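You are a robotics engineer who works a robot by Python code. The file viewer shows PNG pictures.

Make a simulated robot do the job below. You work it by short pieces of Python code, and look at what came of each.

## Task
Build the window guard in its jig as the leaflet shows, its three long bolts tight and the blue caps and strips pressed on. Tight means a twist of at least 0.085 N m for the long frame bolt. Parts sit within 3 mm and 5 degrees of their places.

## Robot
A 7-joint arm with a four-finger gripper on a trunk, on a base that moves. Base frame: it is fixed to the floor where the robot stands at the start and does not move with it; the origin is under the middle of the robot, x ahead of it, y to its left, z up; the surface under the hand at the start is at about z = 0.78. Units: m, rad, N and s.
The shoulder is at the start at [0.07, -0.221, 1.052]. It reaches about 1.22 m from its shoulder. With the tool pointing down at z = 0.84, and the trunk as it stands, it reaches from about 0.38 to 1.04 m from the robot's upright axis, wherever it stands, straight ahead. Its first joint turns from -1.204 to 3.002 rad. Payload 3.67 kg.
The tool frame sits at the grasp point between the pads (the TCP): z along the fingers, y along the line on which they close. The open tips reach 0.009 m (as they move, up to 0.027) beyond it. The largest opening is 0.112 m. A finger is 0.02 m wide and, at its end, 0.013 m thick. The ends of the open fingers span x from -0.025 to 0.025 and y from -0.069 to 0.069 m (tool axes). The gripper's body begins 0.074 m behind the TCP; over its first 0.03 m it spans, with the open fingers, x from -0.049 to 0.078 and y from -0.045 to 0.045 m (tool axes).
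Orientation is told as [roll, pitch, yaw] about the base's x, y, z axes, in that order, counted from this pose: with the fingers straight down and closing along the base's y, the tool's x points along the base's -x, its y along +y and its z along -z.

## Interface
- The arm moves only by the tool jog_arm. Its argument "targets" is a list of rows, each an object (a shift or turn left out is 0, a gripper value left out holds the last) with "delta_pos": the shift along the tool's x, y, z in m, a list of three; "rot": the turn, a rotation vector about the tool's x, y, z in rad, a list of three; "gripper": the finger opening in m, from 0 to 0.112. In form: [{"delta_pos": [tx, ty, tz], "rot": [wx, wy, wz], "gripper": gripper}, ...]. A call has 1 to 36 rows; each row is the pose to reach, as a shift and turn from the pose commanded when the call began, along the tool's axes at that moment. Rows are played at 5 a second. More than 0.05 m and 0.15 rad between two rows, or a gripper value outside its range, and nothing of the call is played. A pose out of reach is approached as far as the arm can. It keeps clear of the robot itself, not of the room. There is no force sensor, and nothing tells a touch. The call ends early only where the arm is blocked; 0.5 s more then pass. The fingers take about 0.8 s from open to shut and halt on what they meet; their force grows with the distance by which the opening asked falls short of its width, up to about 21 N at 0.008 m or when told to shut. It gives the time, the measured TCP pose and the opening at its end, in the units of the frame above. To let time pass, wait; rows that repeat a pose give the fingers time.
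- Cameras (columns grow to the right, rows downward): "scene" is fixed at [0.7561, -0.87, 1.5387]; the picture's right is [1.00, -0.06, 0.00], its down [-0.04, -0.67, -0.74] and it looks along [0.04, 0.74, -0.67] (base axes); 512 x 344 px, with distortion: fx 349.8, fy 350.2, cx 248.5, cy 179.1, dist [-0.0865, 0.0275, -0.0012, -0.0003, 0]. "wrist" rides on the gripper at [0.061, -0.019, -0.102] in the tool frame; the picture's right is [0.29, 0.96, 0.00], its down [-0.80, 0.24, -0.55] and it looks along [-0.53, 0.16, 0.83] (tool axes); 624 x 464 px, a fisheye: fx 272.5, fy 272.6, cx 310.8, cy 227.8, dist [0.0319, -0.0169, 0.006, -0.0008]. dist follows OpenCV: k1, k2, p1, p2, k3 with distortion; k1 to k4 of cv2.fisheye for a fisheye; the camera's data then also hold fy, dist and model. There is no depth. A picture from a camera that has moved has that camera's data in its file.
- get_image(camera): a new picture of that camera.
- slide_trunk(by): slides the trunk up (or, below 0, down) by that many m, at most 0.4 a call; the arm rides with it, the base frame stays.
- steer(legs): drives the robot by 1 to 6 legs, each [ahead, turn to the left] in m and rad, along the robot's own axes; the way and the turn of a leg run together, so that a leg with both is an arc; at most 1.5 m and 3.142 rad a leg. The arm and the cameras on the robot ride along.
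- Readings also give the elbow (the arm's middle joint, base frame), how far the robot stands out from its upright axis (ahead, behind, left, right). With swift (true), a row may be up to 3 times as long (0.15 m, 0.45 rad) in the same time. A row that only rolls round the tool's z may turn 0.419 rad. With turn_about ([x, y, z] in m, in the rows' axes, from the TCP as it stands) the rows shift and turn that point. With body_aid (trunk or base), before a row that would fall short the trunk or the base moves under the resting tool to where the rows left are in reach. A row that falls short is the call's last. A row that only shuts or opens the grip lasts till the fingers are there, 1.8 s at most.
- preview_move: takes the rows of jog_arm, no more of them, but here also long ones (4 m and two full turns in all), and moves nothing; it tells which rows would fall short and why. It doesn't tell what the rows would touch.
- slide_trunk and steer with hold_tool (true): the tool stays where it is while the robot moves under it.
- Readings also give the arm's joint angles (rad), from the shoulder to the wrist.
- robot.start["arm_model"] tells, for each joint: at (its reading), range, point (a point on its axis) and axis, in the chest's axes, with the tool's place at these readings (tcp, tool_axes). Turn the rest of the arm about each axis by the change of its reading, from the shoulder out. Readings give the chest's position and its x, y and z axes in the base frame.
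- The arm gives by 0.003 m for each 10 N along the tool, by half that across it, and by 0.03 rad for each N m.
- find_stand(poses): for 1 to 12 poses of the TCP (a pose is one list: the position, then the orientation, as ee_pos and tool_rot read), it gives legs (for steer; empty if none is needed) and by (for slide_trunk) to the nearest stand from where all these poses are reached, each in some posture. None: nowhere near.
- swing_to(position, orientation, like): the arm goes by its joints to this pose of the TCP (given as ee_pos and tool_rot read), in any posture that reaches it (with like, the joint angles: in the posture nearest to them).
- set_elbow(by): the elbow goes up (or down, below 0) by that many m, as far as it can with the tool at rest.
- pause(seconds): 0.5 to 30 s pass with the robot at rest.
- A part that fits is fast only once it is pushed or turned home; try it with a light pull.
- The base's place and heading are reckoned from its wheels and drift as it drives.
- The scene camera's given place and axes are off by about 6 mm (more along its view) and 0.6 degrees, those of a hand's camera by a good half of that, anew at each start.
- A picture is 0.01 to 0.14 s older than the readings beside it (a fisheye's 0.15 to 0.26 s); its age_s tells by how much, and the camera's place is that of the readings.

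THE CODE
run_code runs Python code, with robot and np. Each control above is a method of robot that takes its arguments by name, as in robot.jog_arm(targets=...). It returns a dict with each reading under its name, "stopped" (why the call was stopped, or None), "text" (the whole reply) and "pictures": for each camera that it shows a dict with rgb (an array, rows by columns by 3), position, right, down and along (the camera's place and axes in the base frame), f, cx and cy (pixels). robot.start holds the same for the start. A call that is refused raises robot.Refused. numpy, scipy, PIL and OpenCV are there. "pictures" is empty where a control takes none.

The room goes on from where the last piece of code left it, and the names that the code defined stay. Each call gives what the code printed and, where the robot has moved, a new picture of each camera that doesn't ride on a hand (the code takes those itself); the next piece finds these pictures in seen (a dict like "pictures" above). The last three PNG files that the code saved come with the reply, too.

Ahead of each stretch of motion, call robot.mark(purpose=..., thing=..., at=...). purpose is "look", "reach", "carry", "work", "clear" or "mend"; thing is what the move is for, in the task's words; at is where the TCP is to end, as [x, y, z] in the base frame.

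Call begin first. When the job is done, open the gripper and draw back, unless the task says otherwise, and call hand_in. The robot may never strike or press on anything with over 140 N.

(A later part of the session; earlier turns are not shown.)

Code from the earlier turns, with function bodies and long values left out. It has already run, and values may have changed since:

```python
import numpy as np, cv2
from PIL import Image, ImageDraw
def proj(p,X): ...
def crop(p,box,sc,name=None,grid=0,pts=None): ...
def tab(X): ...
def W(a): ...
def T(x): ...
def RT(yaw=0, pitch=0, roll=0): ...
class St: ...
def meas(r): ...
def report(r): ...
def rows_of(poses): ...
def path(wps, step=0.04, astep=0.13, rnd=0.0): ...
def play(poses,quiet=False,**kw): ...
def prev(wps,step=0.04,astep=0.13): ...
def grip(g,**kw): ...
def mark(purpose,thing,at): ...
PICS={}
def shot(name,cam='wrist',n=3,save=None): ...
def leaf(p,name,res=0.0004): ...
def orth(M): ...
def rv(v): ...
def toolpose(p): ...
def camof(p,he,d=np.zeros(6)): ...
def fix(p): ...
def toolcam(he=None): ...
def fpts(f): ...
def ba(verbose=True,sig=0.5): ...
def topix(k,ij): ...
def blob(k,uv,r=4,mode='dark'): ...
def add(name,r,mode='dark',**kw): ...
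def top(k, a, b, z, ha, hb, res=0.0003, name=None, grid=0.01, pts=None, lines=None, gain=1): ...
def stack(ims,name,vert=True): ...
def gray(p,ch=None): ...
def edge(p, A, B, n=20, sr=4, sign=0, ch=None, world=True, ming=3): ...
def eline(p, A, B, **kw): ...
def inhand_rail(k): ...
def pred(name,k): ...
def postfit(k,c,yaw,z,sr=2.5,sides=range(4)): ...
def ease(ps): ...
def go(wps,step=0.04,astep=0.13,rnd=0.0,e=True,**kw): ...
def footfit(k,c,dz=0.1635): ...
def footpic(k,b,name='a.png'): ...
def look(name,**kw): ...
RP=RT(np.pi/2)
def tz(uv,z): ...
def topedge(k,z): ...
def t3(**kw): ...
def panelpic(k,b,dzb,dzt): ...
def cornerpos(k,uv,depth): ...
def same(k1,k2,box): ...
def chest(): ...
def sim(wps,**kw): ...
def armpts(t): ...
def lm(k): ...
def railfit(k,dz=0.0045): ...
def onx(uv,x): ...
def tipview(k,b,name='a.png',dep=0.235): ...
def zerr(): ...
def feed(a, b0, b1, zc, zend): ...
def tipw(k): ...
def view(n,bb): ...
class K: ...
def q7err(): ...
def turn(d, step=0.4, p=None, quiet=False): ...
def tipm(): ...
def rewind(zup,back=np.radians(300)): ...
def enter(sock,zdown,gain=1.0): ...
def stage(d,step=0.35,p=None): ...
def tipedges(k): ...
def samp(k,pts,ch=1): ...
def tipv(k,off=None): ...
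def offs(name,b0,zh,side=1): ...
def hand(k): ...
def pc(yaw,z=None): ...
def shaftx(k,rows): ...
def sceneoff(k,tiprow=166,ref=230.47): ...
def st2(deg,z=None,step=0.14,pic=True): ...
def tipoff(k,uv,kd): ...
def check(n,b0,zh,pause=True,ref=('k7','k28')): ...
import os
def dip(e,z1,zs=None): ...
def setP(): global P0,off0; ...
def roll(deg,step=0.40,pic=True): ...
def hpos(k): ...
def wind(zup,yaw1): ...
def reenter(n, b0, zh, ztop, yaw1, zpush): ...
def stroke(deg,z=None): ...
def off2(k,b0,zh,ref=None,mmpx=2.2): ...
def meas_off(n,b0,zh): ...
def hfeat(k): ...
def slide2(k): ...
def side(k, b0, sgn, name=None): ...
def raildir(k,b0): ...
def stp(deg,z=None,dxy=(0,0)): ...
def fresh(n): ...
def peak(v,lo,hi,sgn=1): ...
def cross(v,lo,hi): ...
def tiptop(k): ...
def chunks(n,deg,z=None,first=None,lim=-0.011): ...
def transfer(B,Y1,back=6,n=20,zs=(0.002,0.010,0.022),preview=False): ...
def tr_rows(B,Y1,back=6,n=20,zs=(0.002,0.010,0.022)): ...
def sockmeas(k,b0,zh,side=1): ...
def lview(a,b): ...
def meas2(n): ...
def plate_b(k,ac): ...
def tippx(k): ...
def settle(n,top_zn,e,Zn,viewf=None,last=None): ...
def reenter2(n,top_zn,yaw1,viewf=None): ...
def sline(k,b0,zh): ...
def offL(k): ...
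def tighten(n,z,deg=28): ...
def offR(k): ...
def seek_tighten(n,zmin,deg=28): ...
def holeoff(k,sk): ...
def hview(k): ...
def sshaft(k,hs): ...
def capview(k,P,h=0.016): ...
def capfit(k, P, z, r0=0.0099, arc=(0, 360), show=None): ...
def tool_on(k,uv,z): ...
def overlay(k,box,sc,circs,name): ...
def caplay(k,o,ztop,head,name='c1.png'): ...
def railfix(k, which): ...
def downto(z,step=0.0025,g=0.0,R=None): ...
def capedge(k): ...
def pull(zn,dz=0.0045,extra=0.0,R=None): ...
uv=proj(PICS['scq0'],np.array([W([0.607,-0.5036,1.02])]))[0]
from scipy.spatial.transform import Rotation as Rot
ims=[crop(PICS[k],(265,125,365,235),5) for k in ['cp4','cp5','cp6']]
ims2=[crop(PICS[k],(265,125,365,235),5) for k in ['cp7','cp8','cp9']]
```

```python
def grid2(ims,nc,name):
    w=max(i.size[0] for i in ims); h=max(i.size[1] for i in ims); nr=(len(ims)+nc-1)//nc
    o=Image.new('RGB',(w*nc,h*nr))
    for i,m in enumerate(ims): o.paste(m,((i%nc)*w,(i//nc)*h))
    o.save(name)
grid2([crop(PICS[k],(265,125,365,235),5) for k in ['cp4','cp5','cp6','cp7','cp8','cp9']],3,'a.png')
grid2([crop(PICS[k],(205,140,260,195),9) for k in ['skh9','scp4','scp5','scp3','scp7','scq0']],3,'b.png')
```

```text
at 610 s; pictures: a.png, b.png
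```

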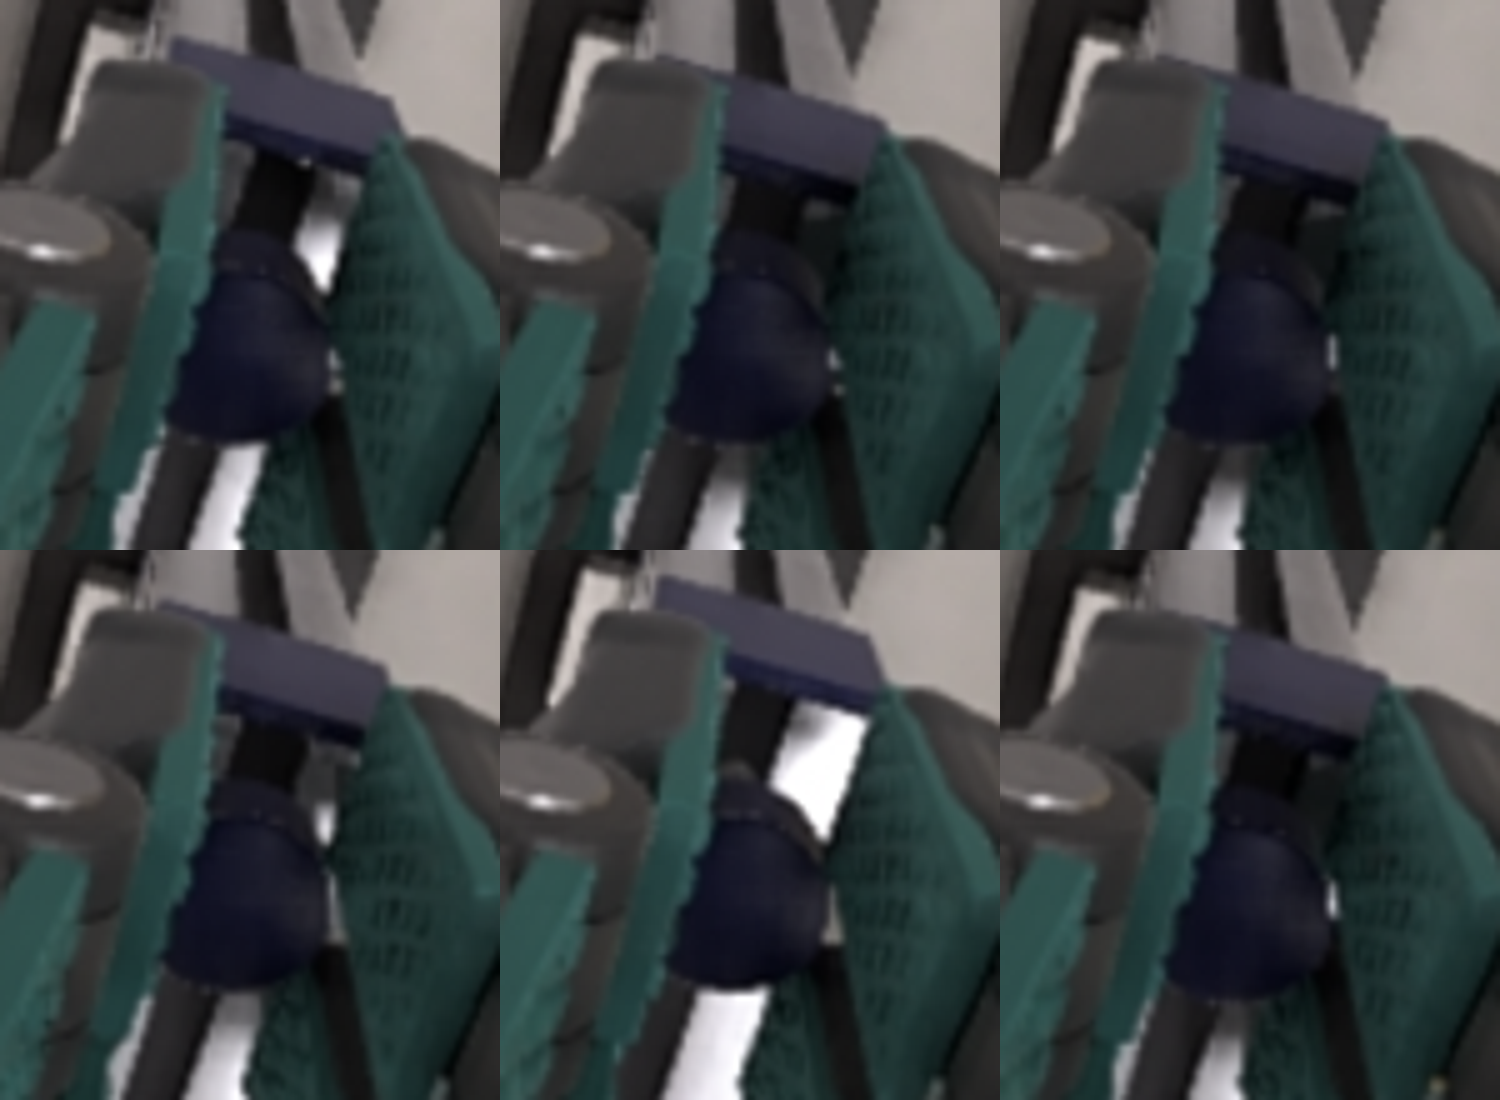

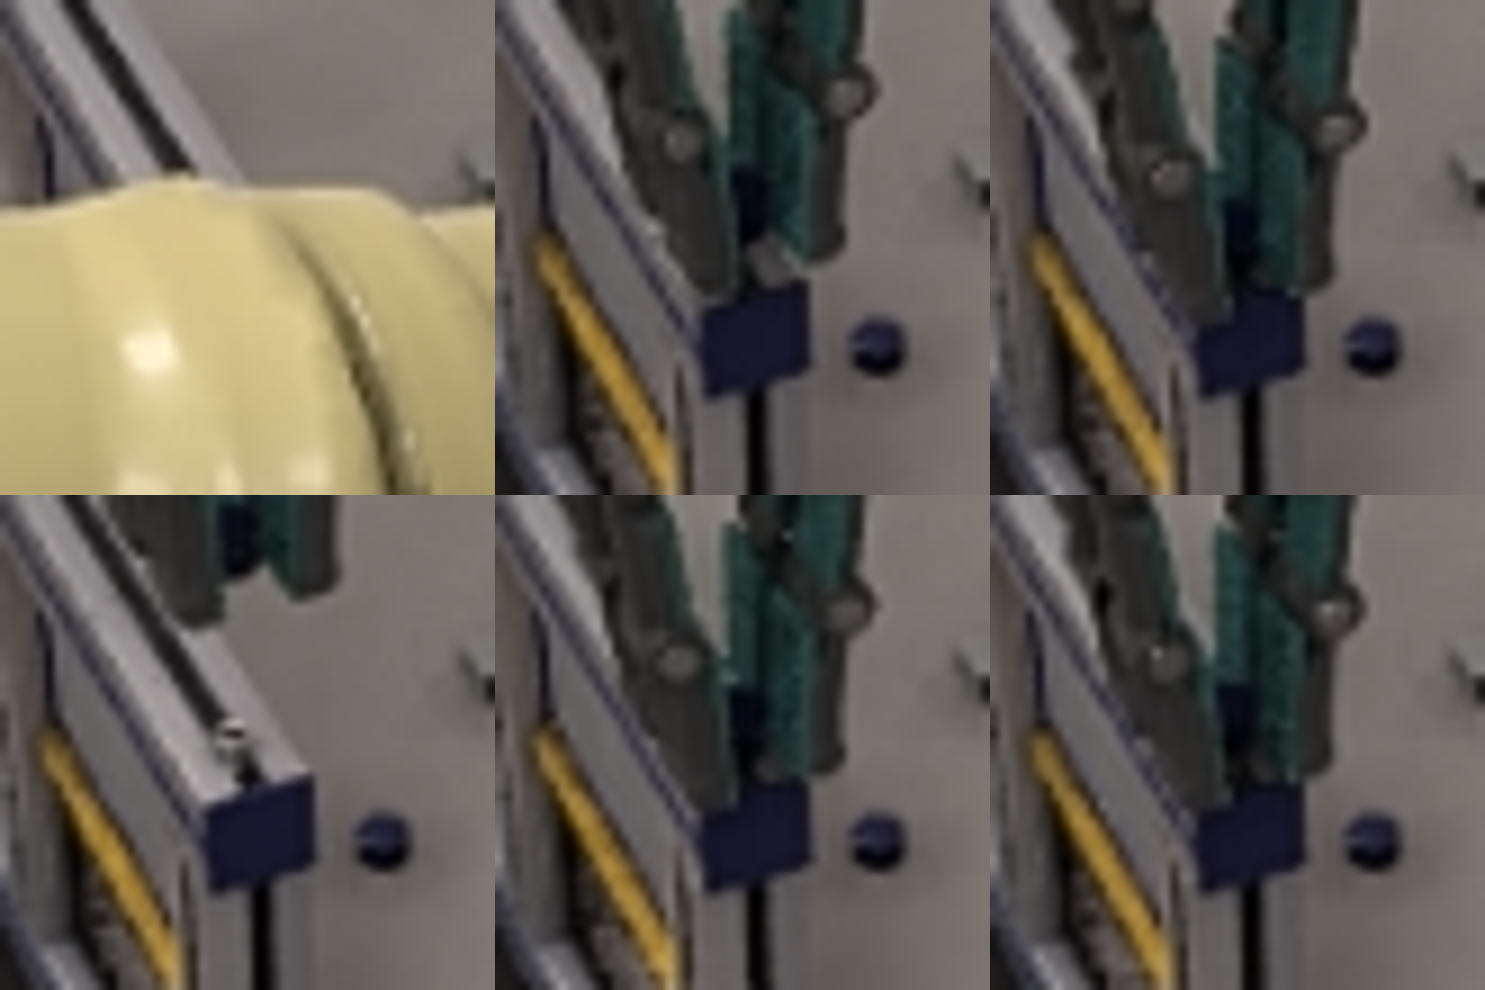

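```python
mark('mend','blue cap',[0.6081,-0.5042,1.044])
p=K.p.copy()
rows=[[W([p[0],p[1],z]),RP,0.0] for z in (1.0495,1.055,1.058,1.054,1.050,1.046,1.043,1.041)]
r=play(rows); K.p=np.array([p[0],p[1],1.041]); print('zerr',zerr())
look('cq1')
r=play([[W([p[0],p[1],1.0455]),RP,0.0],[W([p[0],p[1],1.047]),RP,0.034],[W([p[0],p[1],1.055]),RP,0.036],[W([p[0],p[1],1.062]),RP,0.036]]); K.p=np.array([p[0],p[1],1.062])
look('cq2',n=5); shot('scq2','scene',n=8)
grid2([crop(PICS[k],(265,125,365,235),7) for k in ['cq1','cq2']],2,'a.png')
grid2([crop(PICS[k],(205,140,260,195),12) for k in ['scp3','scq2']],2,'b.png')
```

```text
t 612.6 stop None pos(T) [ 0.6063 -0.503   1.0465] err mm [-1.8  1.2  5.5] rot err mrad [-1.  -1.  -0.8] gap 0.0161 q [1.944, 1.662, 1.196, 2.32, -1.599, -1.592, -0.909] trunk [-0.721, 0.119]
zerr 0.00550000000000006
t 614.2 stop None pos(T) [ 0.6055 -0.5021  1.0619] err mm [-2.6  2.1 -0.1] rot err mrad [ 1.  -1.  -0.8] gap 0.0361 q [1.967, 1.662, 1.216, 2.323, -1.571, -1.623, -0.904] trunk [-0.721, 0.119]
at 615 s; pictures: scene, a.png, b.png
```

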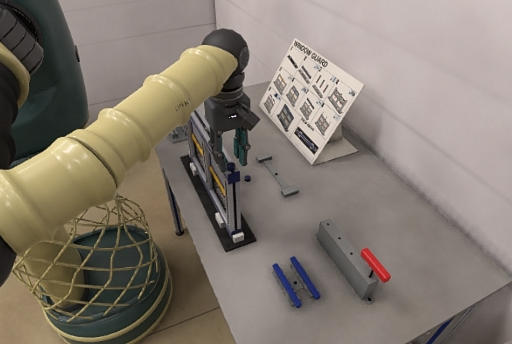

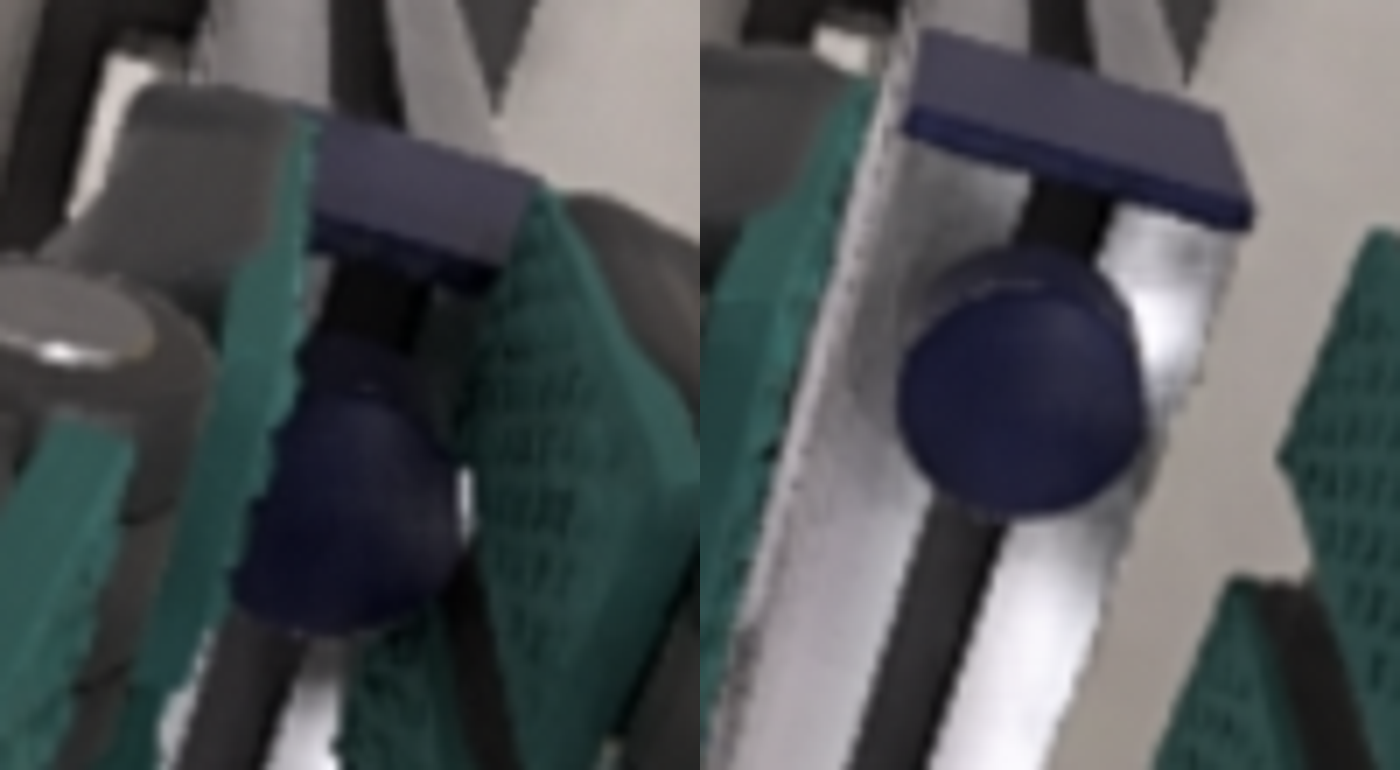

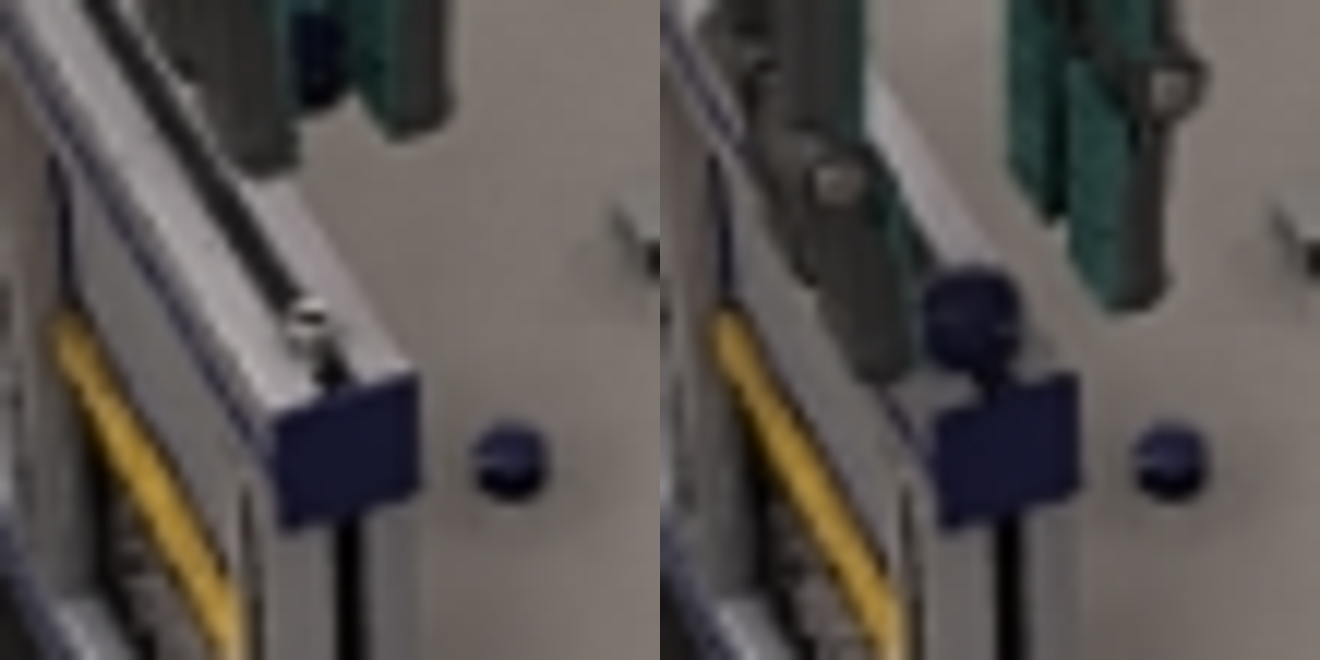

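```python
for z in (1.0265,1.0275,1.0285,1.030): print(z,capfit('cq2',(0.6068,-0.5036),z))
c=(0.6068,-0.5036)
top('cq2',0.607,-0.5036,1.0168,0.025,0.03,res=0.00007,grid=0.005,gain=1.5,name='a.png')
o=overlay('cq2',(285,140,345,210),14,[(lambda x,y:W([c[0]+x,c[1]+y,1.0275]),0.0099,(0,255,0)),(lambda x,y:W([c[0]+x,c[1]+y,1.0168]),0.0099,(255,255,0))],'b.png')
o=overlay('scq2',(218,152,245,180),30,[(lambda x,y:W([c[0]+x,c[1]+y,1.0275]),0.0099,(0,255,0)),(lambda x,y:W([c[0]+x,c[1]+y,1.0168]),0.0099,(255,255,0))],'c.png')
```

```text
1.0265 (array([ 0.6066, -0.5034,  0.0104]), 30, np.float64(0.0003497492797211074))
1.0275 (array([ 0.6067, -0.5038,  0.0104]), 30, np.float64(0.0003689689376926436))
1.0285 (array([ 0.6069, -0.5043,  0.0103]), 30, np.float64(0.000377810126674255))
1.03 (array([ 0.607 , -0.505 ,  0.0102]), 30, np.float64(0.0004241433599772496))
at 615 s; pictures: a.png, b.png, c.png
```

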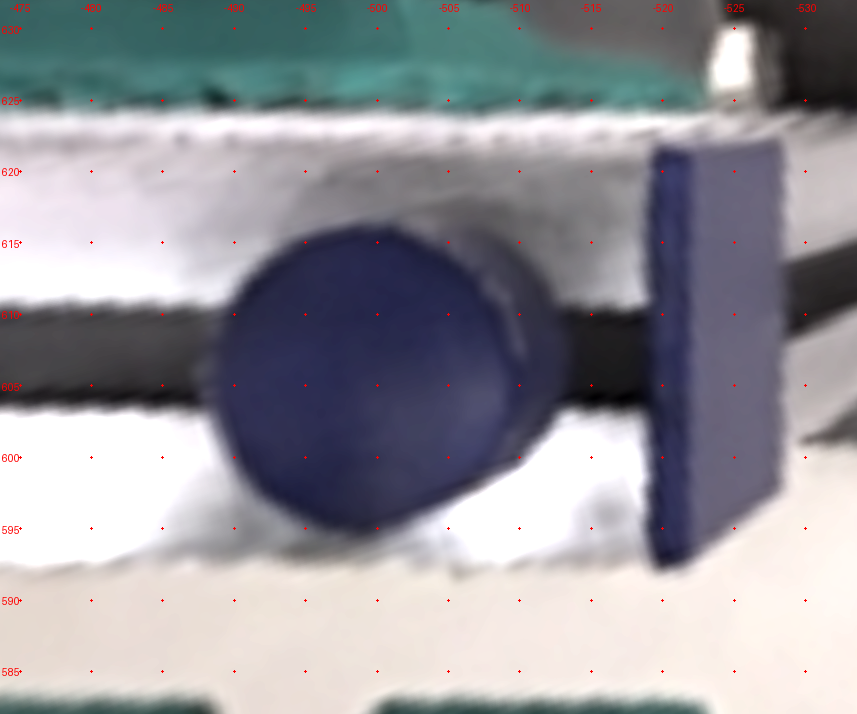

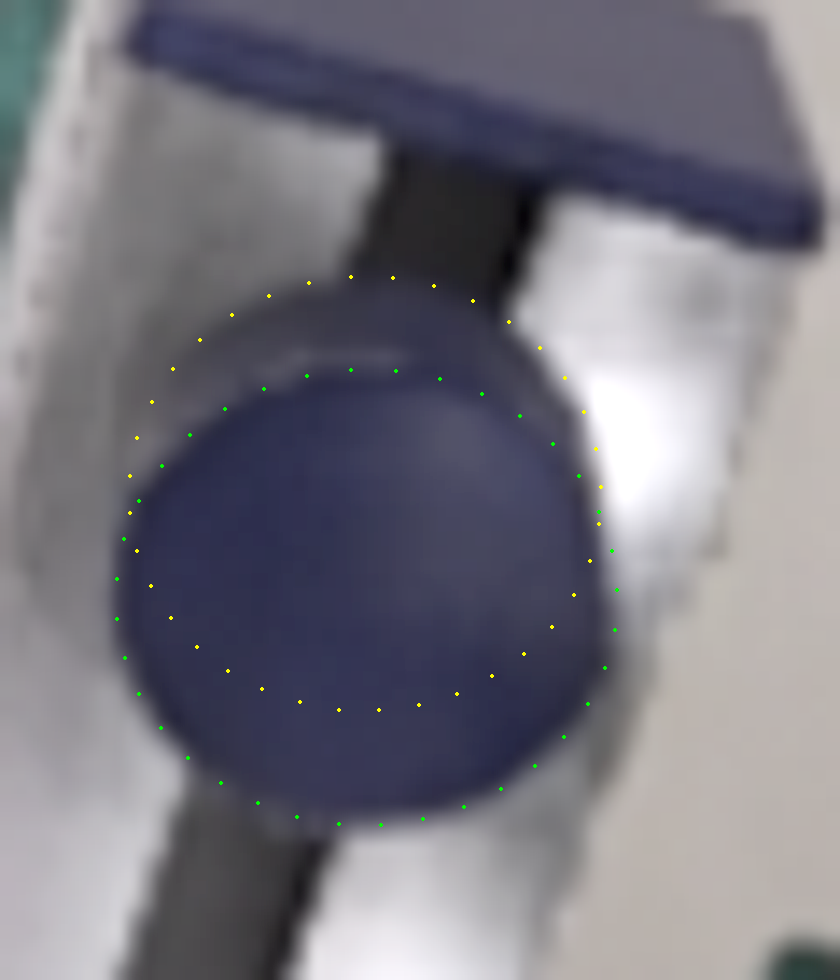

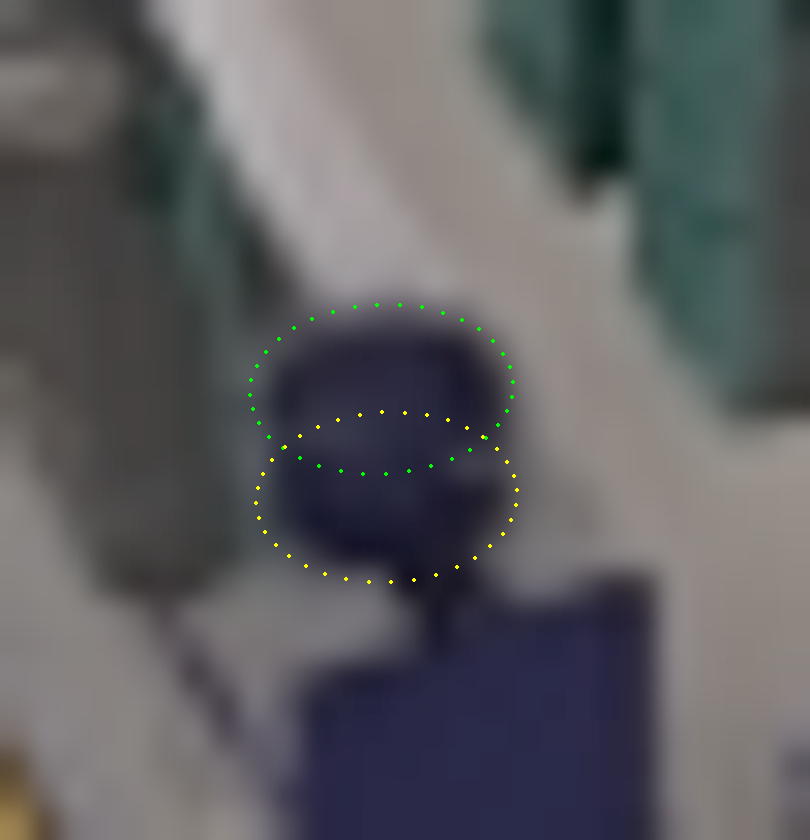

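```python
mark('work','blue cap',[0.6085,-0.5045,1.053])
K.p=np.array([0.6085,-0.5045,1.062])
r=play([[W(K.p),RP,0.0]],quiet=True); print(r['finger_gap'])
for z in (1.050,1.044,1.038):
    r=downto(z,step=0.004,g=0.0,R=RP)
look('cq3'); crop(PICS['cq3'],(265,125,365,235),7,'a.png')
```

```text
0.0
t 616.5 stop None pos(T) [ 0.6051 -0.5024  1.0566] err mm [-3.4  2.1  6.6] rot err mrad [-1.  -1.  -0.8] gap 0.0 q [1.962, 1.662, 1.206, 2.32, -1.583, -1.611, -0.908] trunk [-0.721, 0.119]
t 617.1 stop None pos(T) [ 0.607  -0.5016  1.0559] err mm [-1.5  2.9 11.9] rot err mrad [-7.  -4.   1.2] gap 0.0 q [1.96, 1.658, 1.204, 2.318, -1.587, -1.609, -0.908] trunk [-0.721, 0.119]
t 617.7 stop None pos(T) [ 0.6052 -0.5031  1.0554] err mm [-3.3  1.4 17.4] rot err mrad [-4.  -8.   3.2] gap 0.0 q [1.96, 1.662, 1.203, 2.318, -1.588, -1.607, -0.911] trunk [-0.721, 0.119]
at 618 s; pictures: scene, a.png
```

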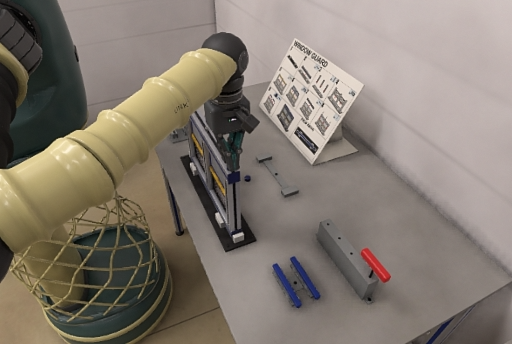

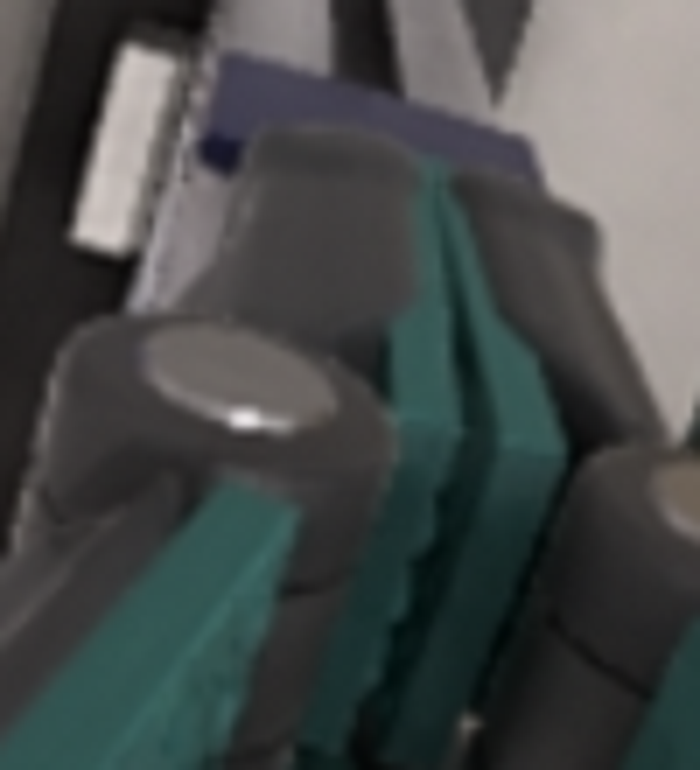

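```python
mark('work','blue cap',[0.6081,-0.5042,1.062])
rows=[[W([0.6085,-0.5045,1.048]),RP,0.0],[W([0.6083,-0.5043,1.058]),RP,0.0],[W([0.6081,-0.5042,1.063]),RP,0.0],[W([0.6081,-0.5042,1.063]),RP,0.036]]
r=play(rows); K.p=np.array([0.6081,-0.5042,1.063])
look('cq4',n=5); shot('scq4','scene',n=8)
for z in (1.0275,): print(z,capfit('cq4',(0.6068,-0.5036),z), capfit('cq2',(0.6068,-0.5036),z))
grid2([top(k,0.607,-0.5036,1.0168,0.02,0.03,res=0.00007,grid=0.005,gain=1.5) for k in ('cq2','cq4')],1,'a.png')
grid2([crop(PICS[k],(218,152,245,185),20) for k in ['scq2','scq4']],2,'b.png')
```

```text
t 619.5 stop None pos(T) [ 0.6066 -0.503   1.0629] err mm [-1.5  1.2 -0.1] rot err mrad [ 2.  -1.   2.2] gap 0.0359 q [1.974, 1.66, 1.213, 2.318, -1.566, -1.627, -0.909] trunk [-0.721, 0.119]
1.0275 (array([ 0.6069, -0.5029,  0.01  ]), 30, np.float64(0.0003886372983287583)) (array([ 0.6067, -0.5038,  0.0104]), 30, np.float64(0.0003689689376926436))
at 620 s; pictures: scene, a.png, b.png
```

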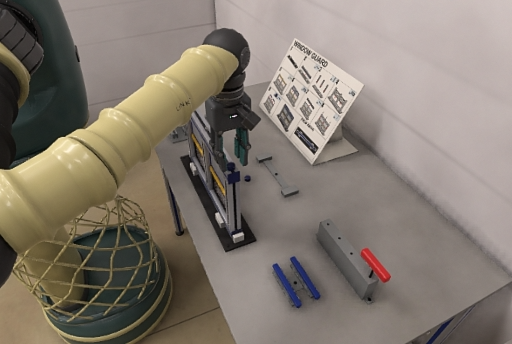

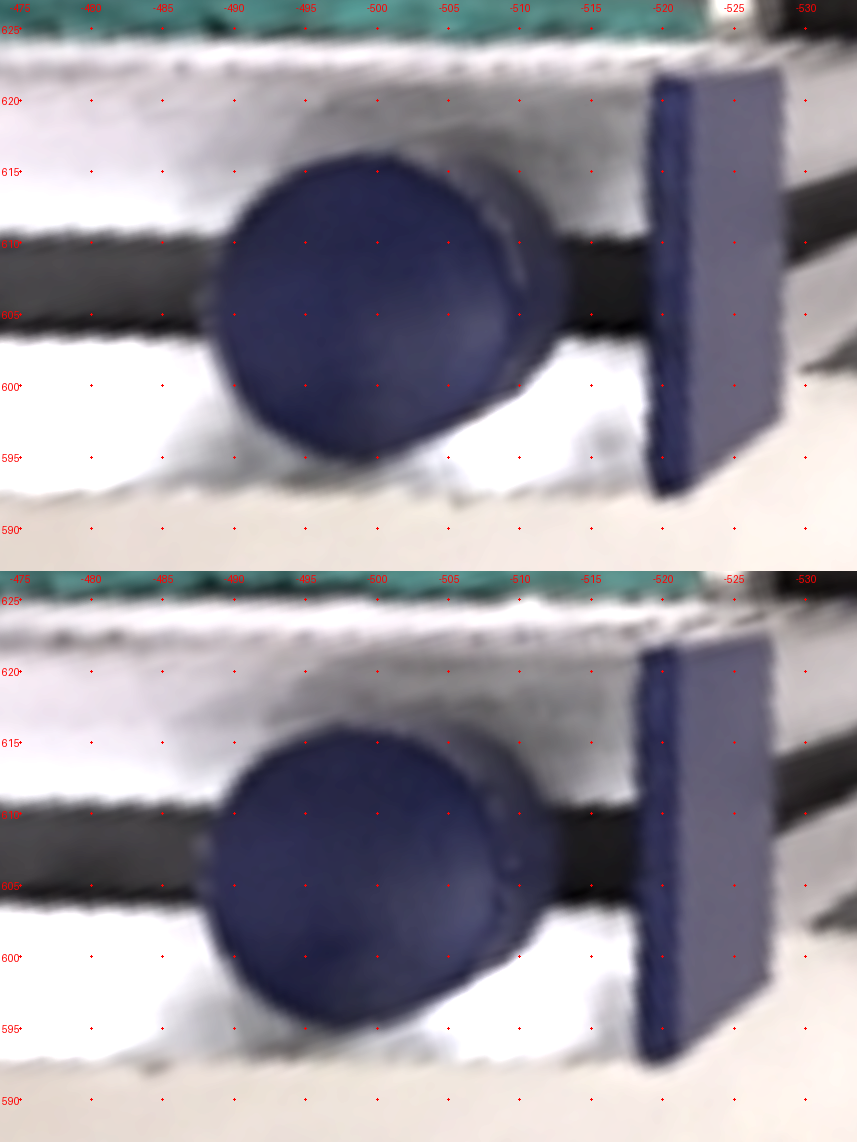

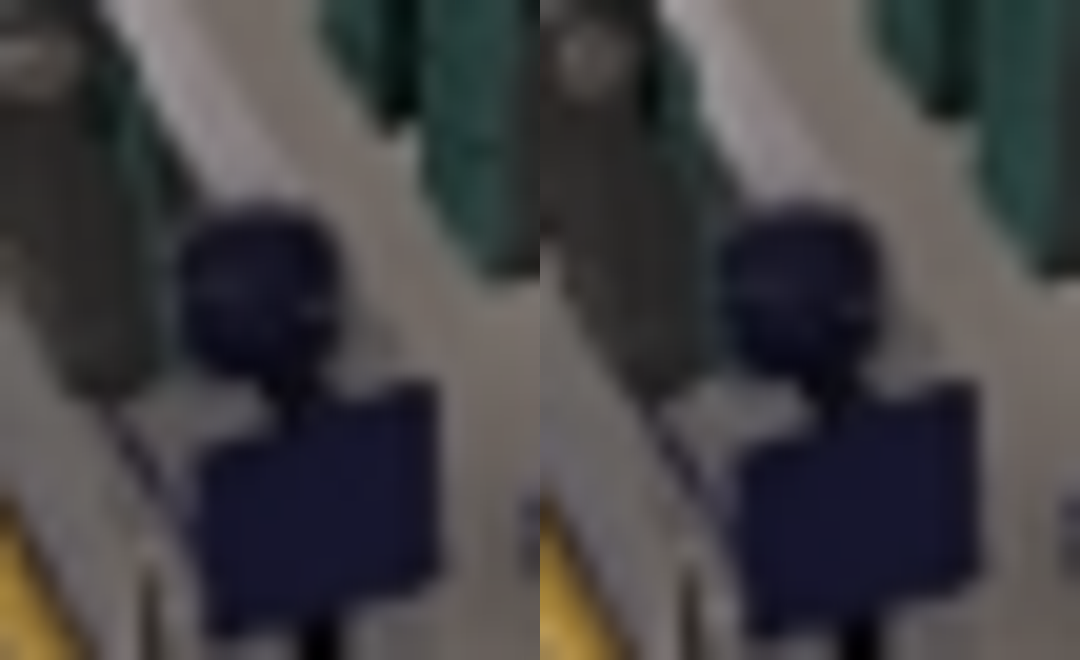

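```python
mark('work','blue cap',[0.6081,-0.5042,1.0465])
p=np.array([0.6083,-0.5042,1.0465])
rows=[[W([p[0],p[1],1.055]),RP,0.030],[W([p[0],p[1],1.049]),RP,0.026],[W(p),RP,0.024],[W(p),RP,0.0165]]
r=play(rows); K.p=p.copy()
look('cq5',n=5); print(St.last['finger_gap'], capedge('cq5'))
crop(PICS['cq5'],(265,125,365,235),7,'a.png')
```

```text
t 621.4 stop None pos(T) [ 0.6081 -0.5025  1.0483] err mm [-0.2  1.7  1.8] rot err mrad [ 2.  -1.   0.2] gap 0.0171 q [1.958, 1.663, 1.19, 2.32, -1.592, -1.597, -0.908] trunk [-0.721, 0.119]
0.0171 211.34
at 622 s; pictures: scene, a.png
```

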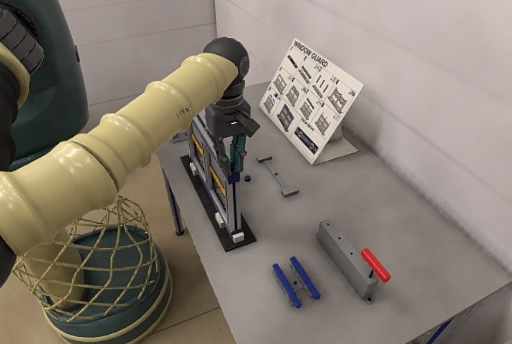

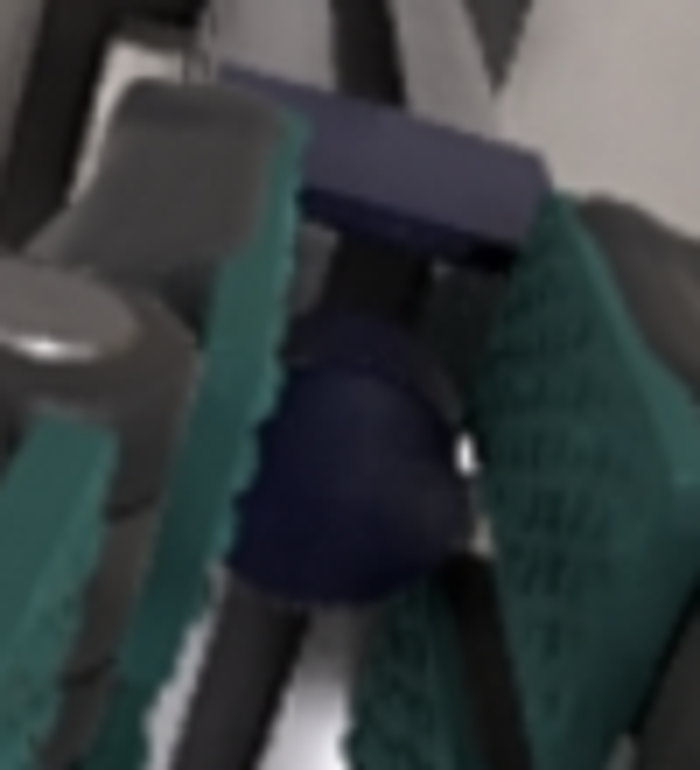

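```python
r=play([[W(K.p),RP,0.0170]])
look('cq6',n=5); print(St.last['finger_gap'], capedge('cq6'))
```

```text
t 622.8 stop None pos(T) [ 0.6079 -0.5029  1.0485] err mm [-0.4  1.3  2. ] rot err mrad [ 4.  -1.   2.2] gap 0.0171 q [1.96, 1.663, 1.19, 2.32, -1.59, -1.597, -0.909] trunk [-0.721, 0.119]
0.0171 211.72
at 623 s; pictures: scene
```

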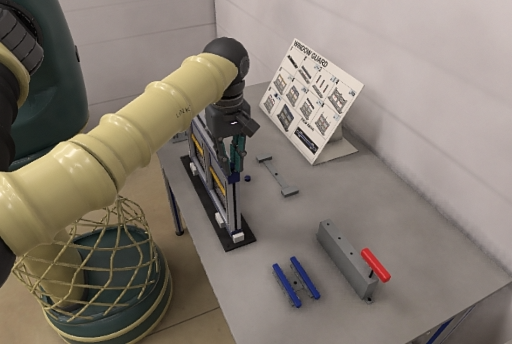

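```python
p=K.p.copy()
r=play([[W(p+[0,0,d]),RP,0.0170] for d in (0.002,0.004,0.0055)]); K.p=p+[0,0,0.0055]
look('cq7',n=5); print(St.last['finger_gap'], capedge('cq7')); shot('scq7','scene',n=8)
grid2([crop(PICS[k],(265,125,365,235),7) for k in ['cq6','cq7']],2,'a.png')
grid2([top(k,0.607,-0.5036,1.0168,0.02,0.03,res=0.00007,grid=0.005,gain=1.8) for k in ('cq6','cq7')],1,'b.png')
```

```text
t 624.2 stop None pos(T) [ 0.6077 -0.5026  1.0516] err mm [-0.6  1.6 -0.4] rot err mrad [ 4.  -1.   2.2] gap 0.0171 q [1.963, 1.662, 1.194, 2.318, -1.583, -1.604, -0.909] trunk [-0.721, 0.119]
0.0171 209.06
at 625 s; pictures: scene, a.png, b.png
```

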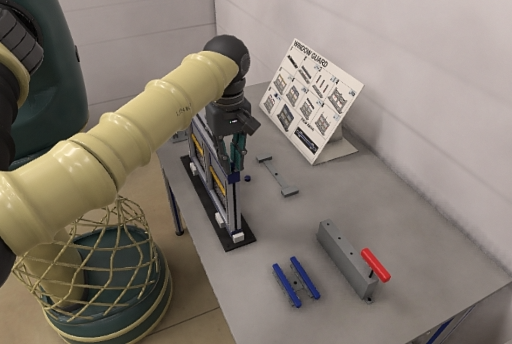

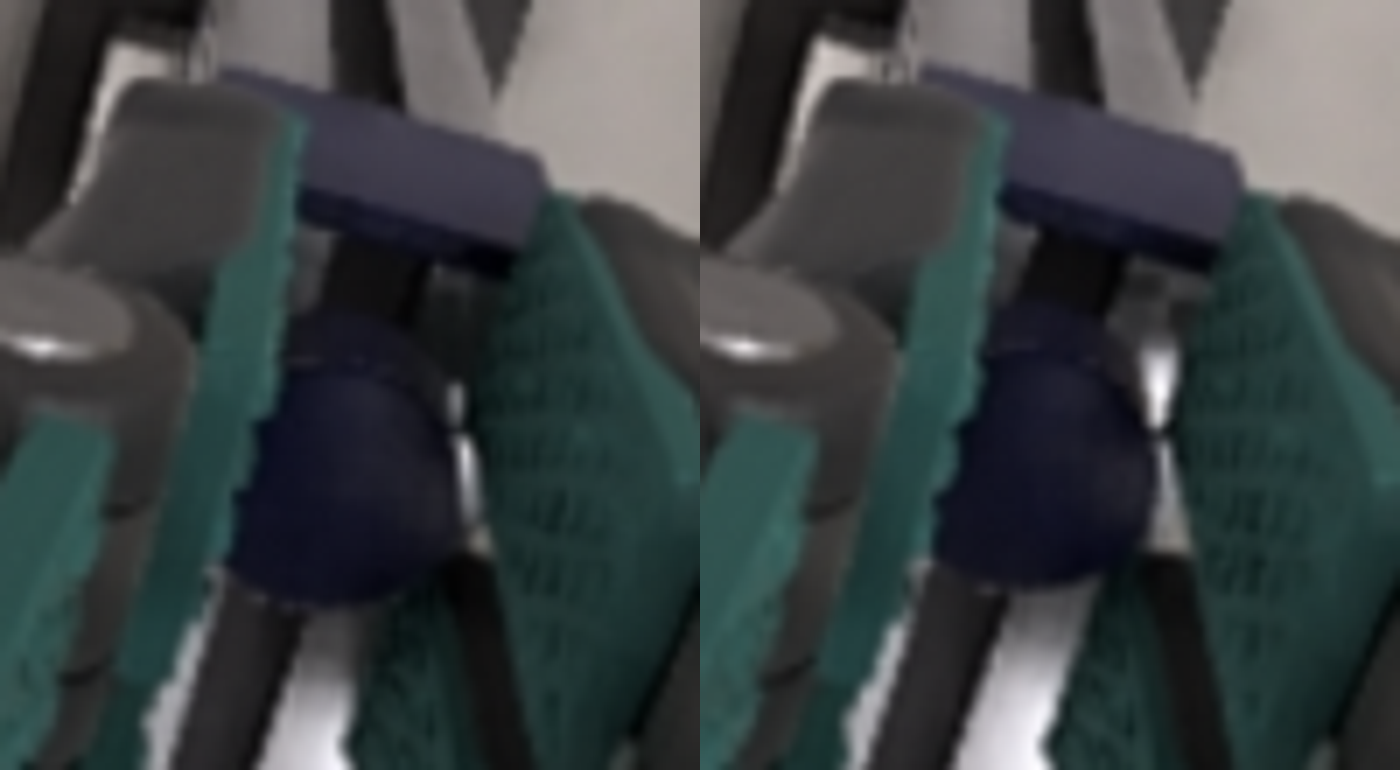

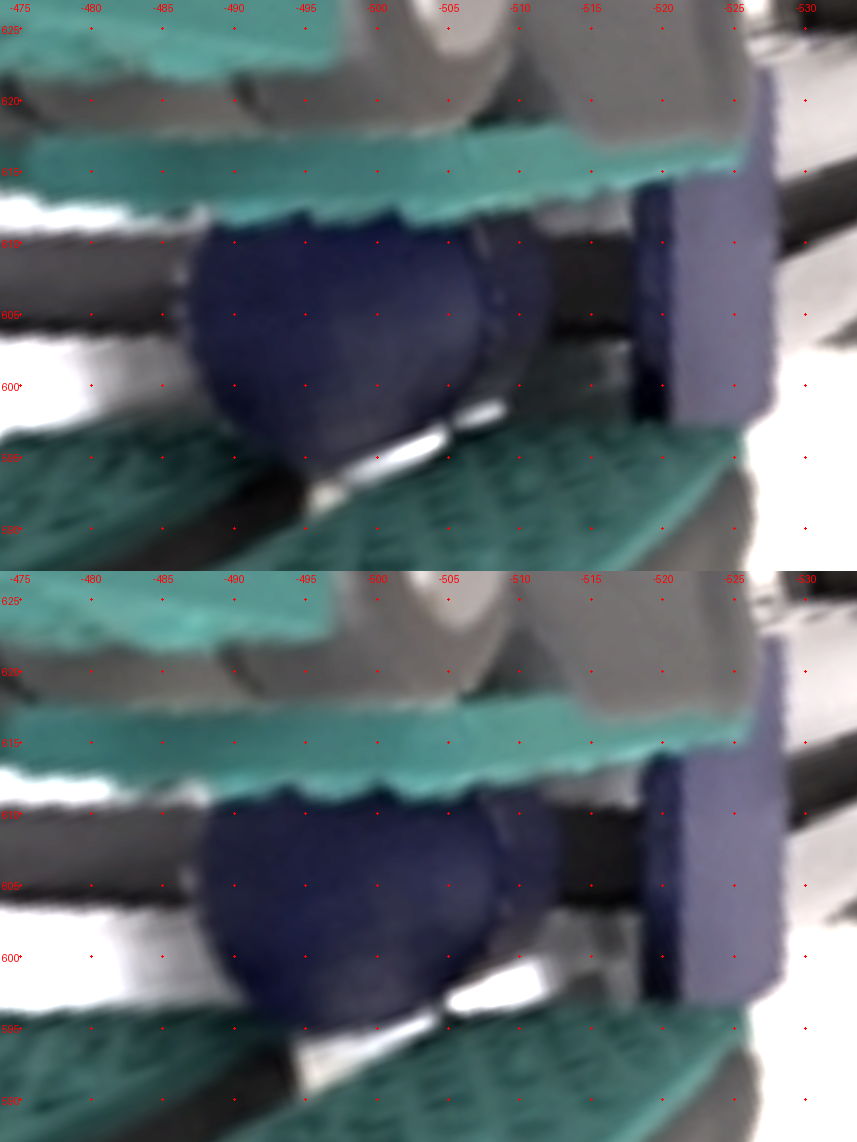

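```python
p=np.array([0.6075,-0.5052,1.0450])
rows=[[W(K.p),RP,0.021],[W([p[0],p[1],1.048]),RP,0.021],[W(p),RP,0.021],[W(p),RP,0.0161]]
r=play(rows); K.p=p.copy()
look('cq8',n=5); print(St.last['finger_gap'], capedge('cq8'))
crop(PICS['cq8'],(265,125,365,235),7,'a.png')
```

```text
t 626.1 stop None pos(T) [ 0.6046 -0.5043  1.0445] err mm [-2.9  0.9 -0.5] rot err mrad [5.  1.  2.2] gap 0.0167 q [1.958, 1.669, 1.187, 2.32, -1.593, -1.593, -0.915] trunk [-0.721, 0.119]
0.0165 215.34
at 627 s; pictures: scene, a.png
```

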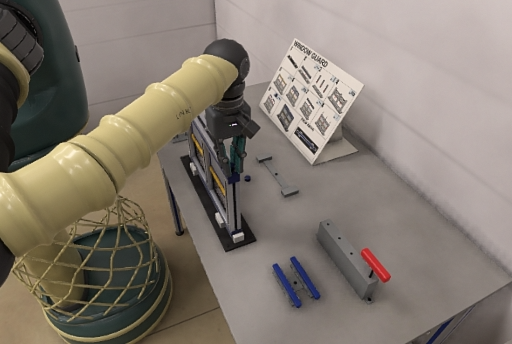

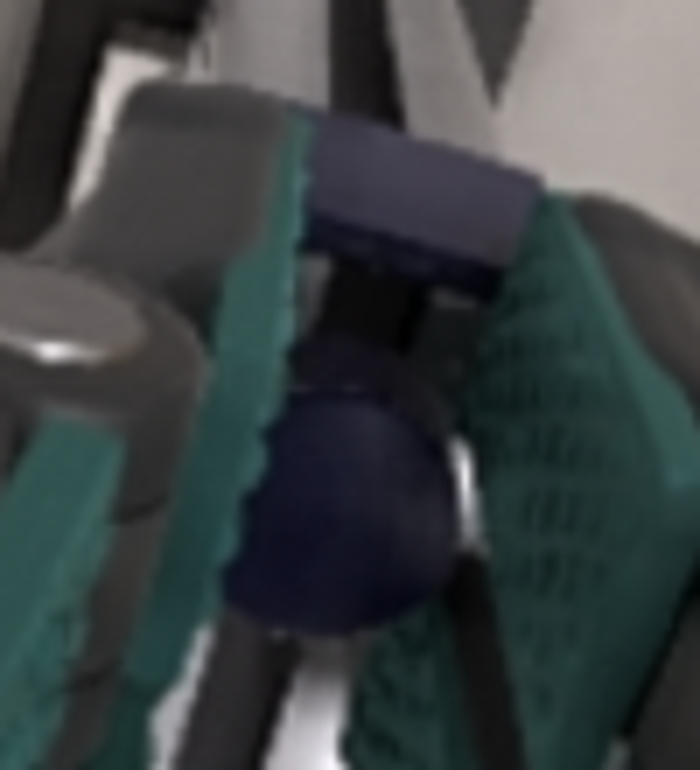

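```python
p=K.p.copy()
r=play([[W(p+[0,0,d]),RP,0.0161] for d in (0.002,0.004,0.0055)]); K.p=p+[0,0,0.0055]
look('cq9',n=5); print(St.last['finger_gap'], capedge('cq9')); shot('scq9','scene',n=8)
grid2([crop(PICS[k],(265,125,365,235),7) for k in ['cq8','cq9']],2,'a.png')
grid2([top(k,0.607,-0.5036,1.0168,0.02,0.03,res=0.00007,grid=0.005,gain=1.8) for k in ('cq8','cq9')],1,'b.png')
```

```text
t 627.6 stop None pos(T) [ 0.6063 -0.5044  1.0496] err mm [-1.2  0.8 -0.9] rot err mrad [5.  1.  2.2] gap 0.0165 q [1.963, 1.669, 1.192, 2.318, -1.587, -1.602, -0.916] trunk [-0.721, 0.119]
0.0165 215.53
at 628 s; pictures: scene, a.png, b.png
```

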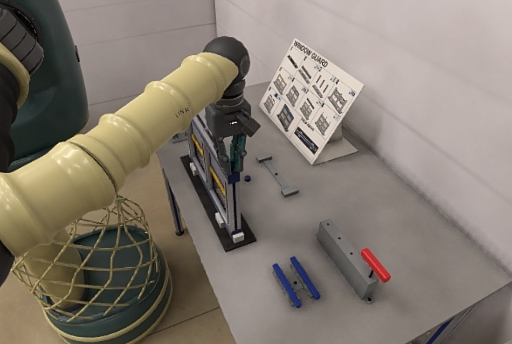

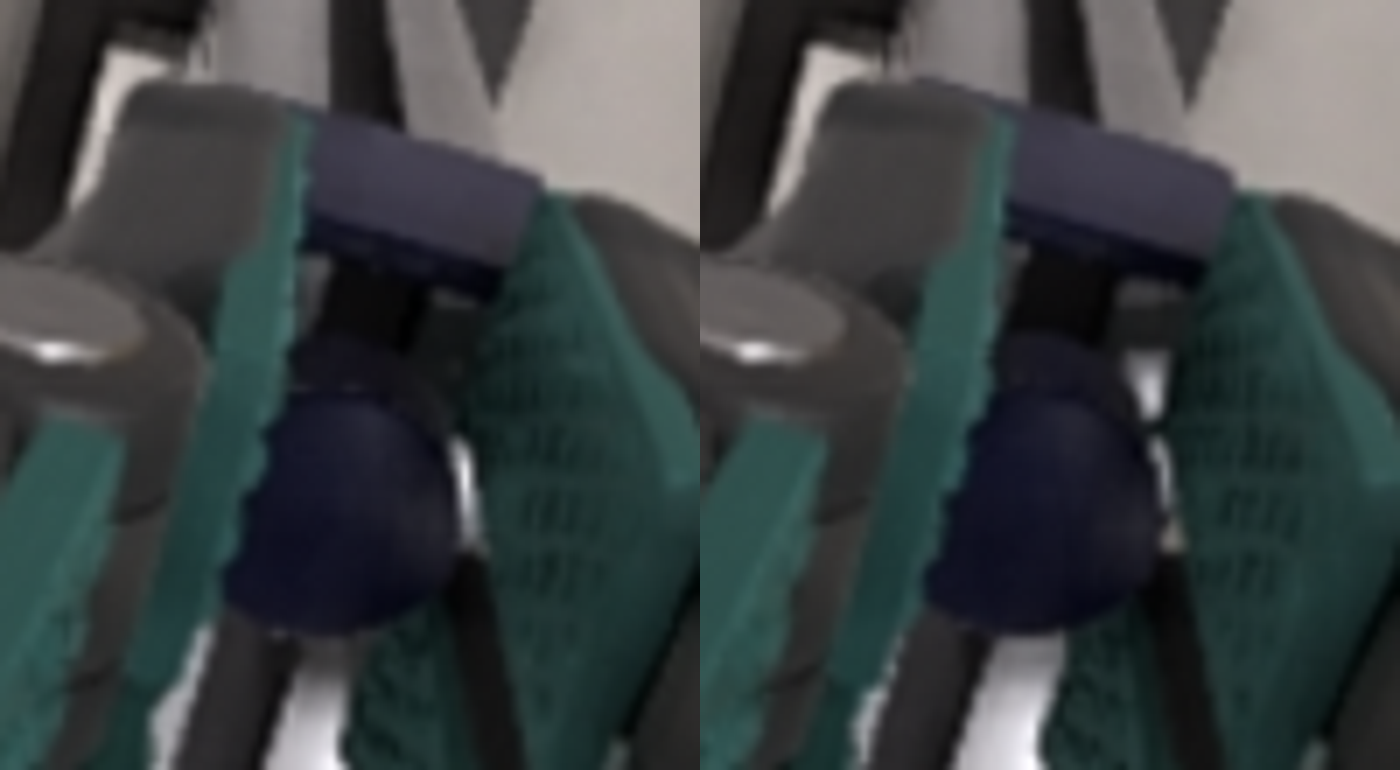

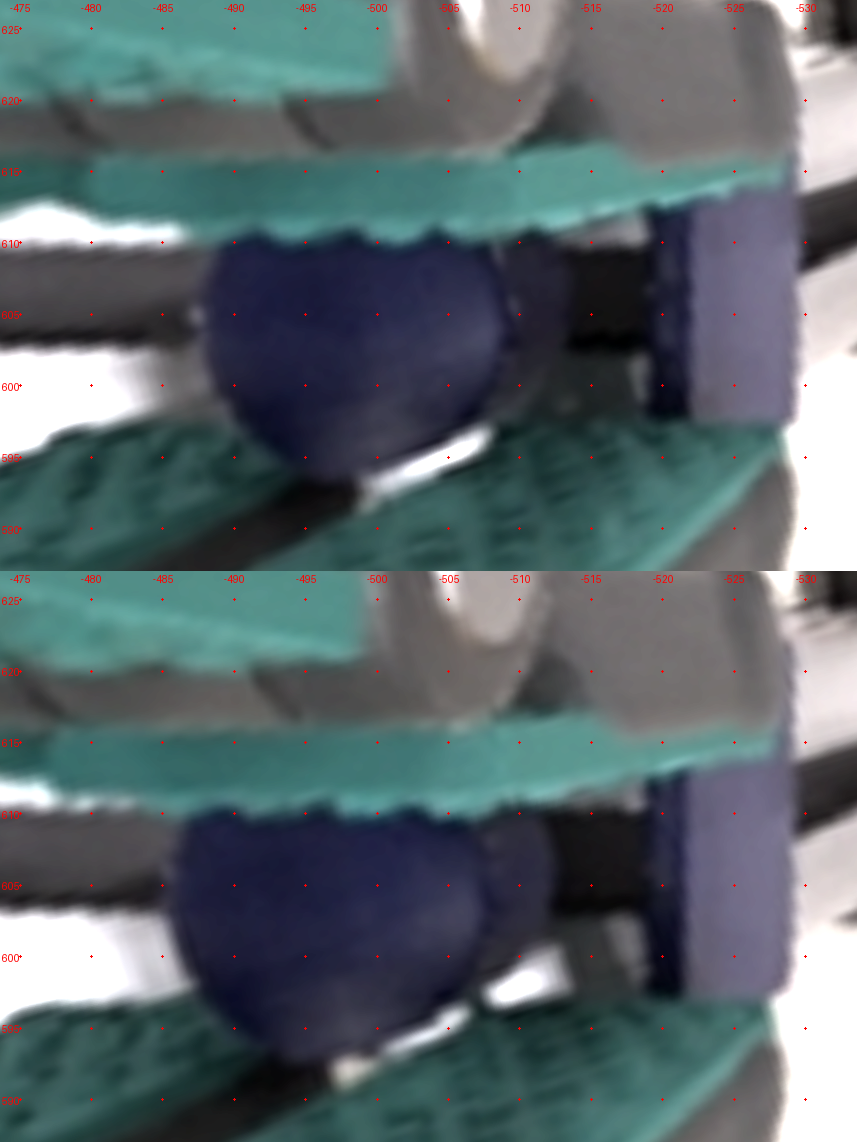

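```python
mark('mend','blue cap',[0.6085,-0.5045,1.063])
rows=[[W([0.608,-0.5048,1.0545]),RP,0.0161],[W([0.6083,-0.5046,1.0545]),RP,0.0161],[W([0.6083,-0.5046,1.051]),RP,0.0161],[W([0.6083,-0.5046,1.0485]),RP,0.0161]]
r=play(rows); look('cr0',n=5); print(capedge('cr0'))
rows=[[W([0.6083,-0.5046,1.0485]),RP,0.030],[W([0.6082,-0.5044,1.056]),RP,0.036],[W([0.6081,-0.5042,1.063]),RP,0.036]]
r=play(rows); K.p=np.array([0.6081,-0.5042,1.063])
look('cr1',n=5); shot('scr1','scene',n=8)
print(capfit('cr1',(0.6068,-0.5036),1.0275))
grid2([top(k,0.607,-0.5036,1.0168,0.02,0.03,res=0.00007,grid=0.005,gain=1.5) for k in ('cq4','cr1')],1,'a.png')
grid2([crop(PICS[k],(218,152,245,185),20) for k in ['scq4','scr1']],2,'b.png')
```

```text
t 629.1 stop None pos(T) [ 0.6067 -0.5038  1.048 ] err mm [-1.6  0.8 -0.5] rot err mrad [5.  1.  2.2] gap 0.0165 q [1.963, 1.667, 1.187, 2.318, -1.59, -1.597, -0.915] trunk [-0.721, 0.119]
215.39
t 630.8 stop None pos(T) [ 0.606  -0.504   1.0624] err mm [-2.1  0.2 -0.6] rot err mrad [-1.   4.   2.2] gap 0.0362 q [1.981, 1.662, 1.204, 2.318, -1.569, -1.63, -0.909] trunk [-0.721, 0.119]
(array([ 0.6063, -0.5033,  0.0101]), 30, np.float64(0.0002963993474865637))
at 631 s; pictures: scene, a.png, b.png
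```

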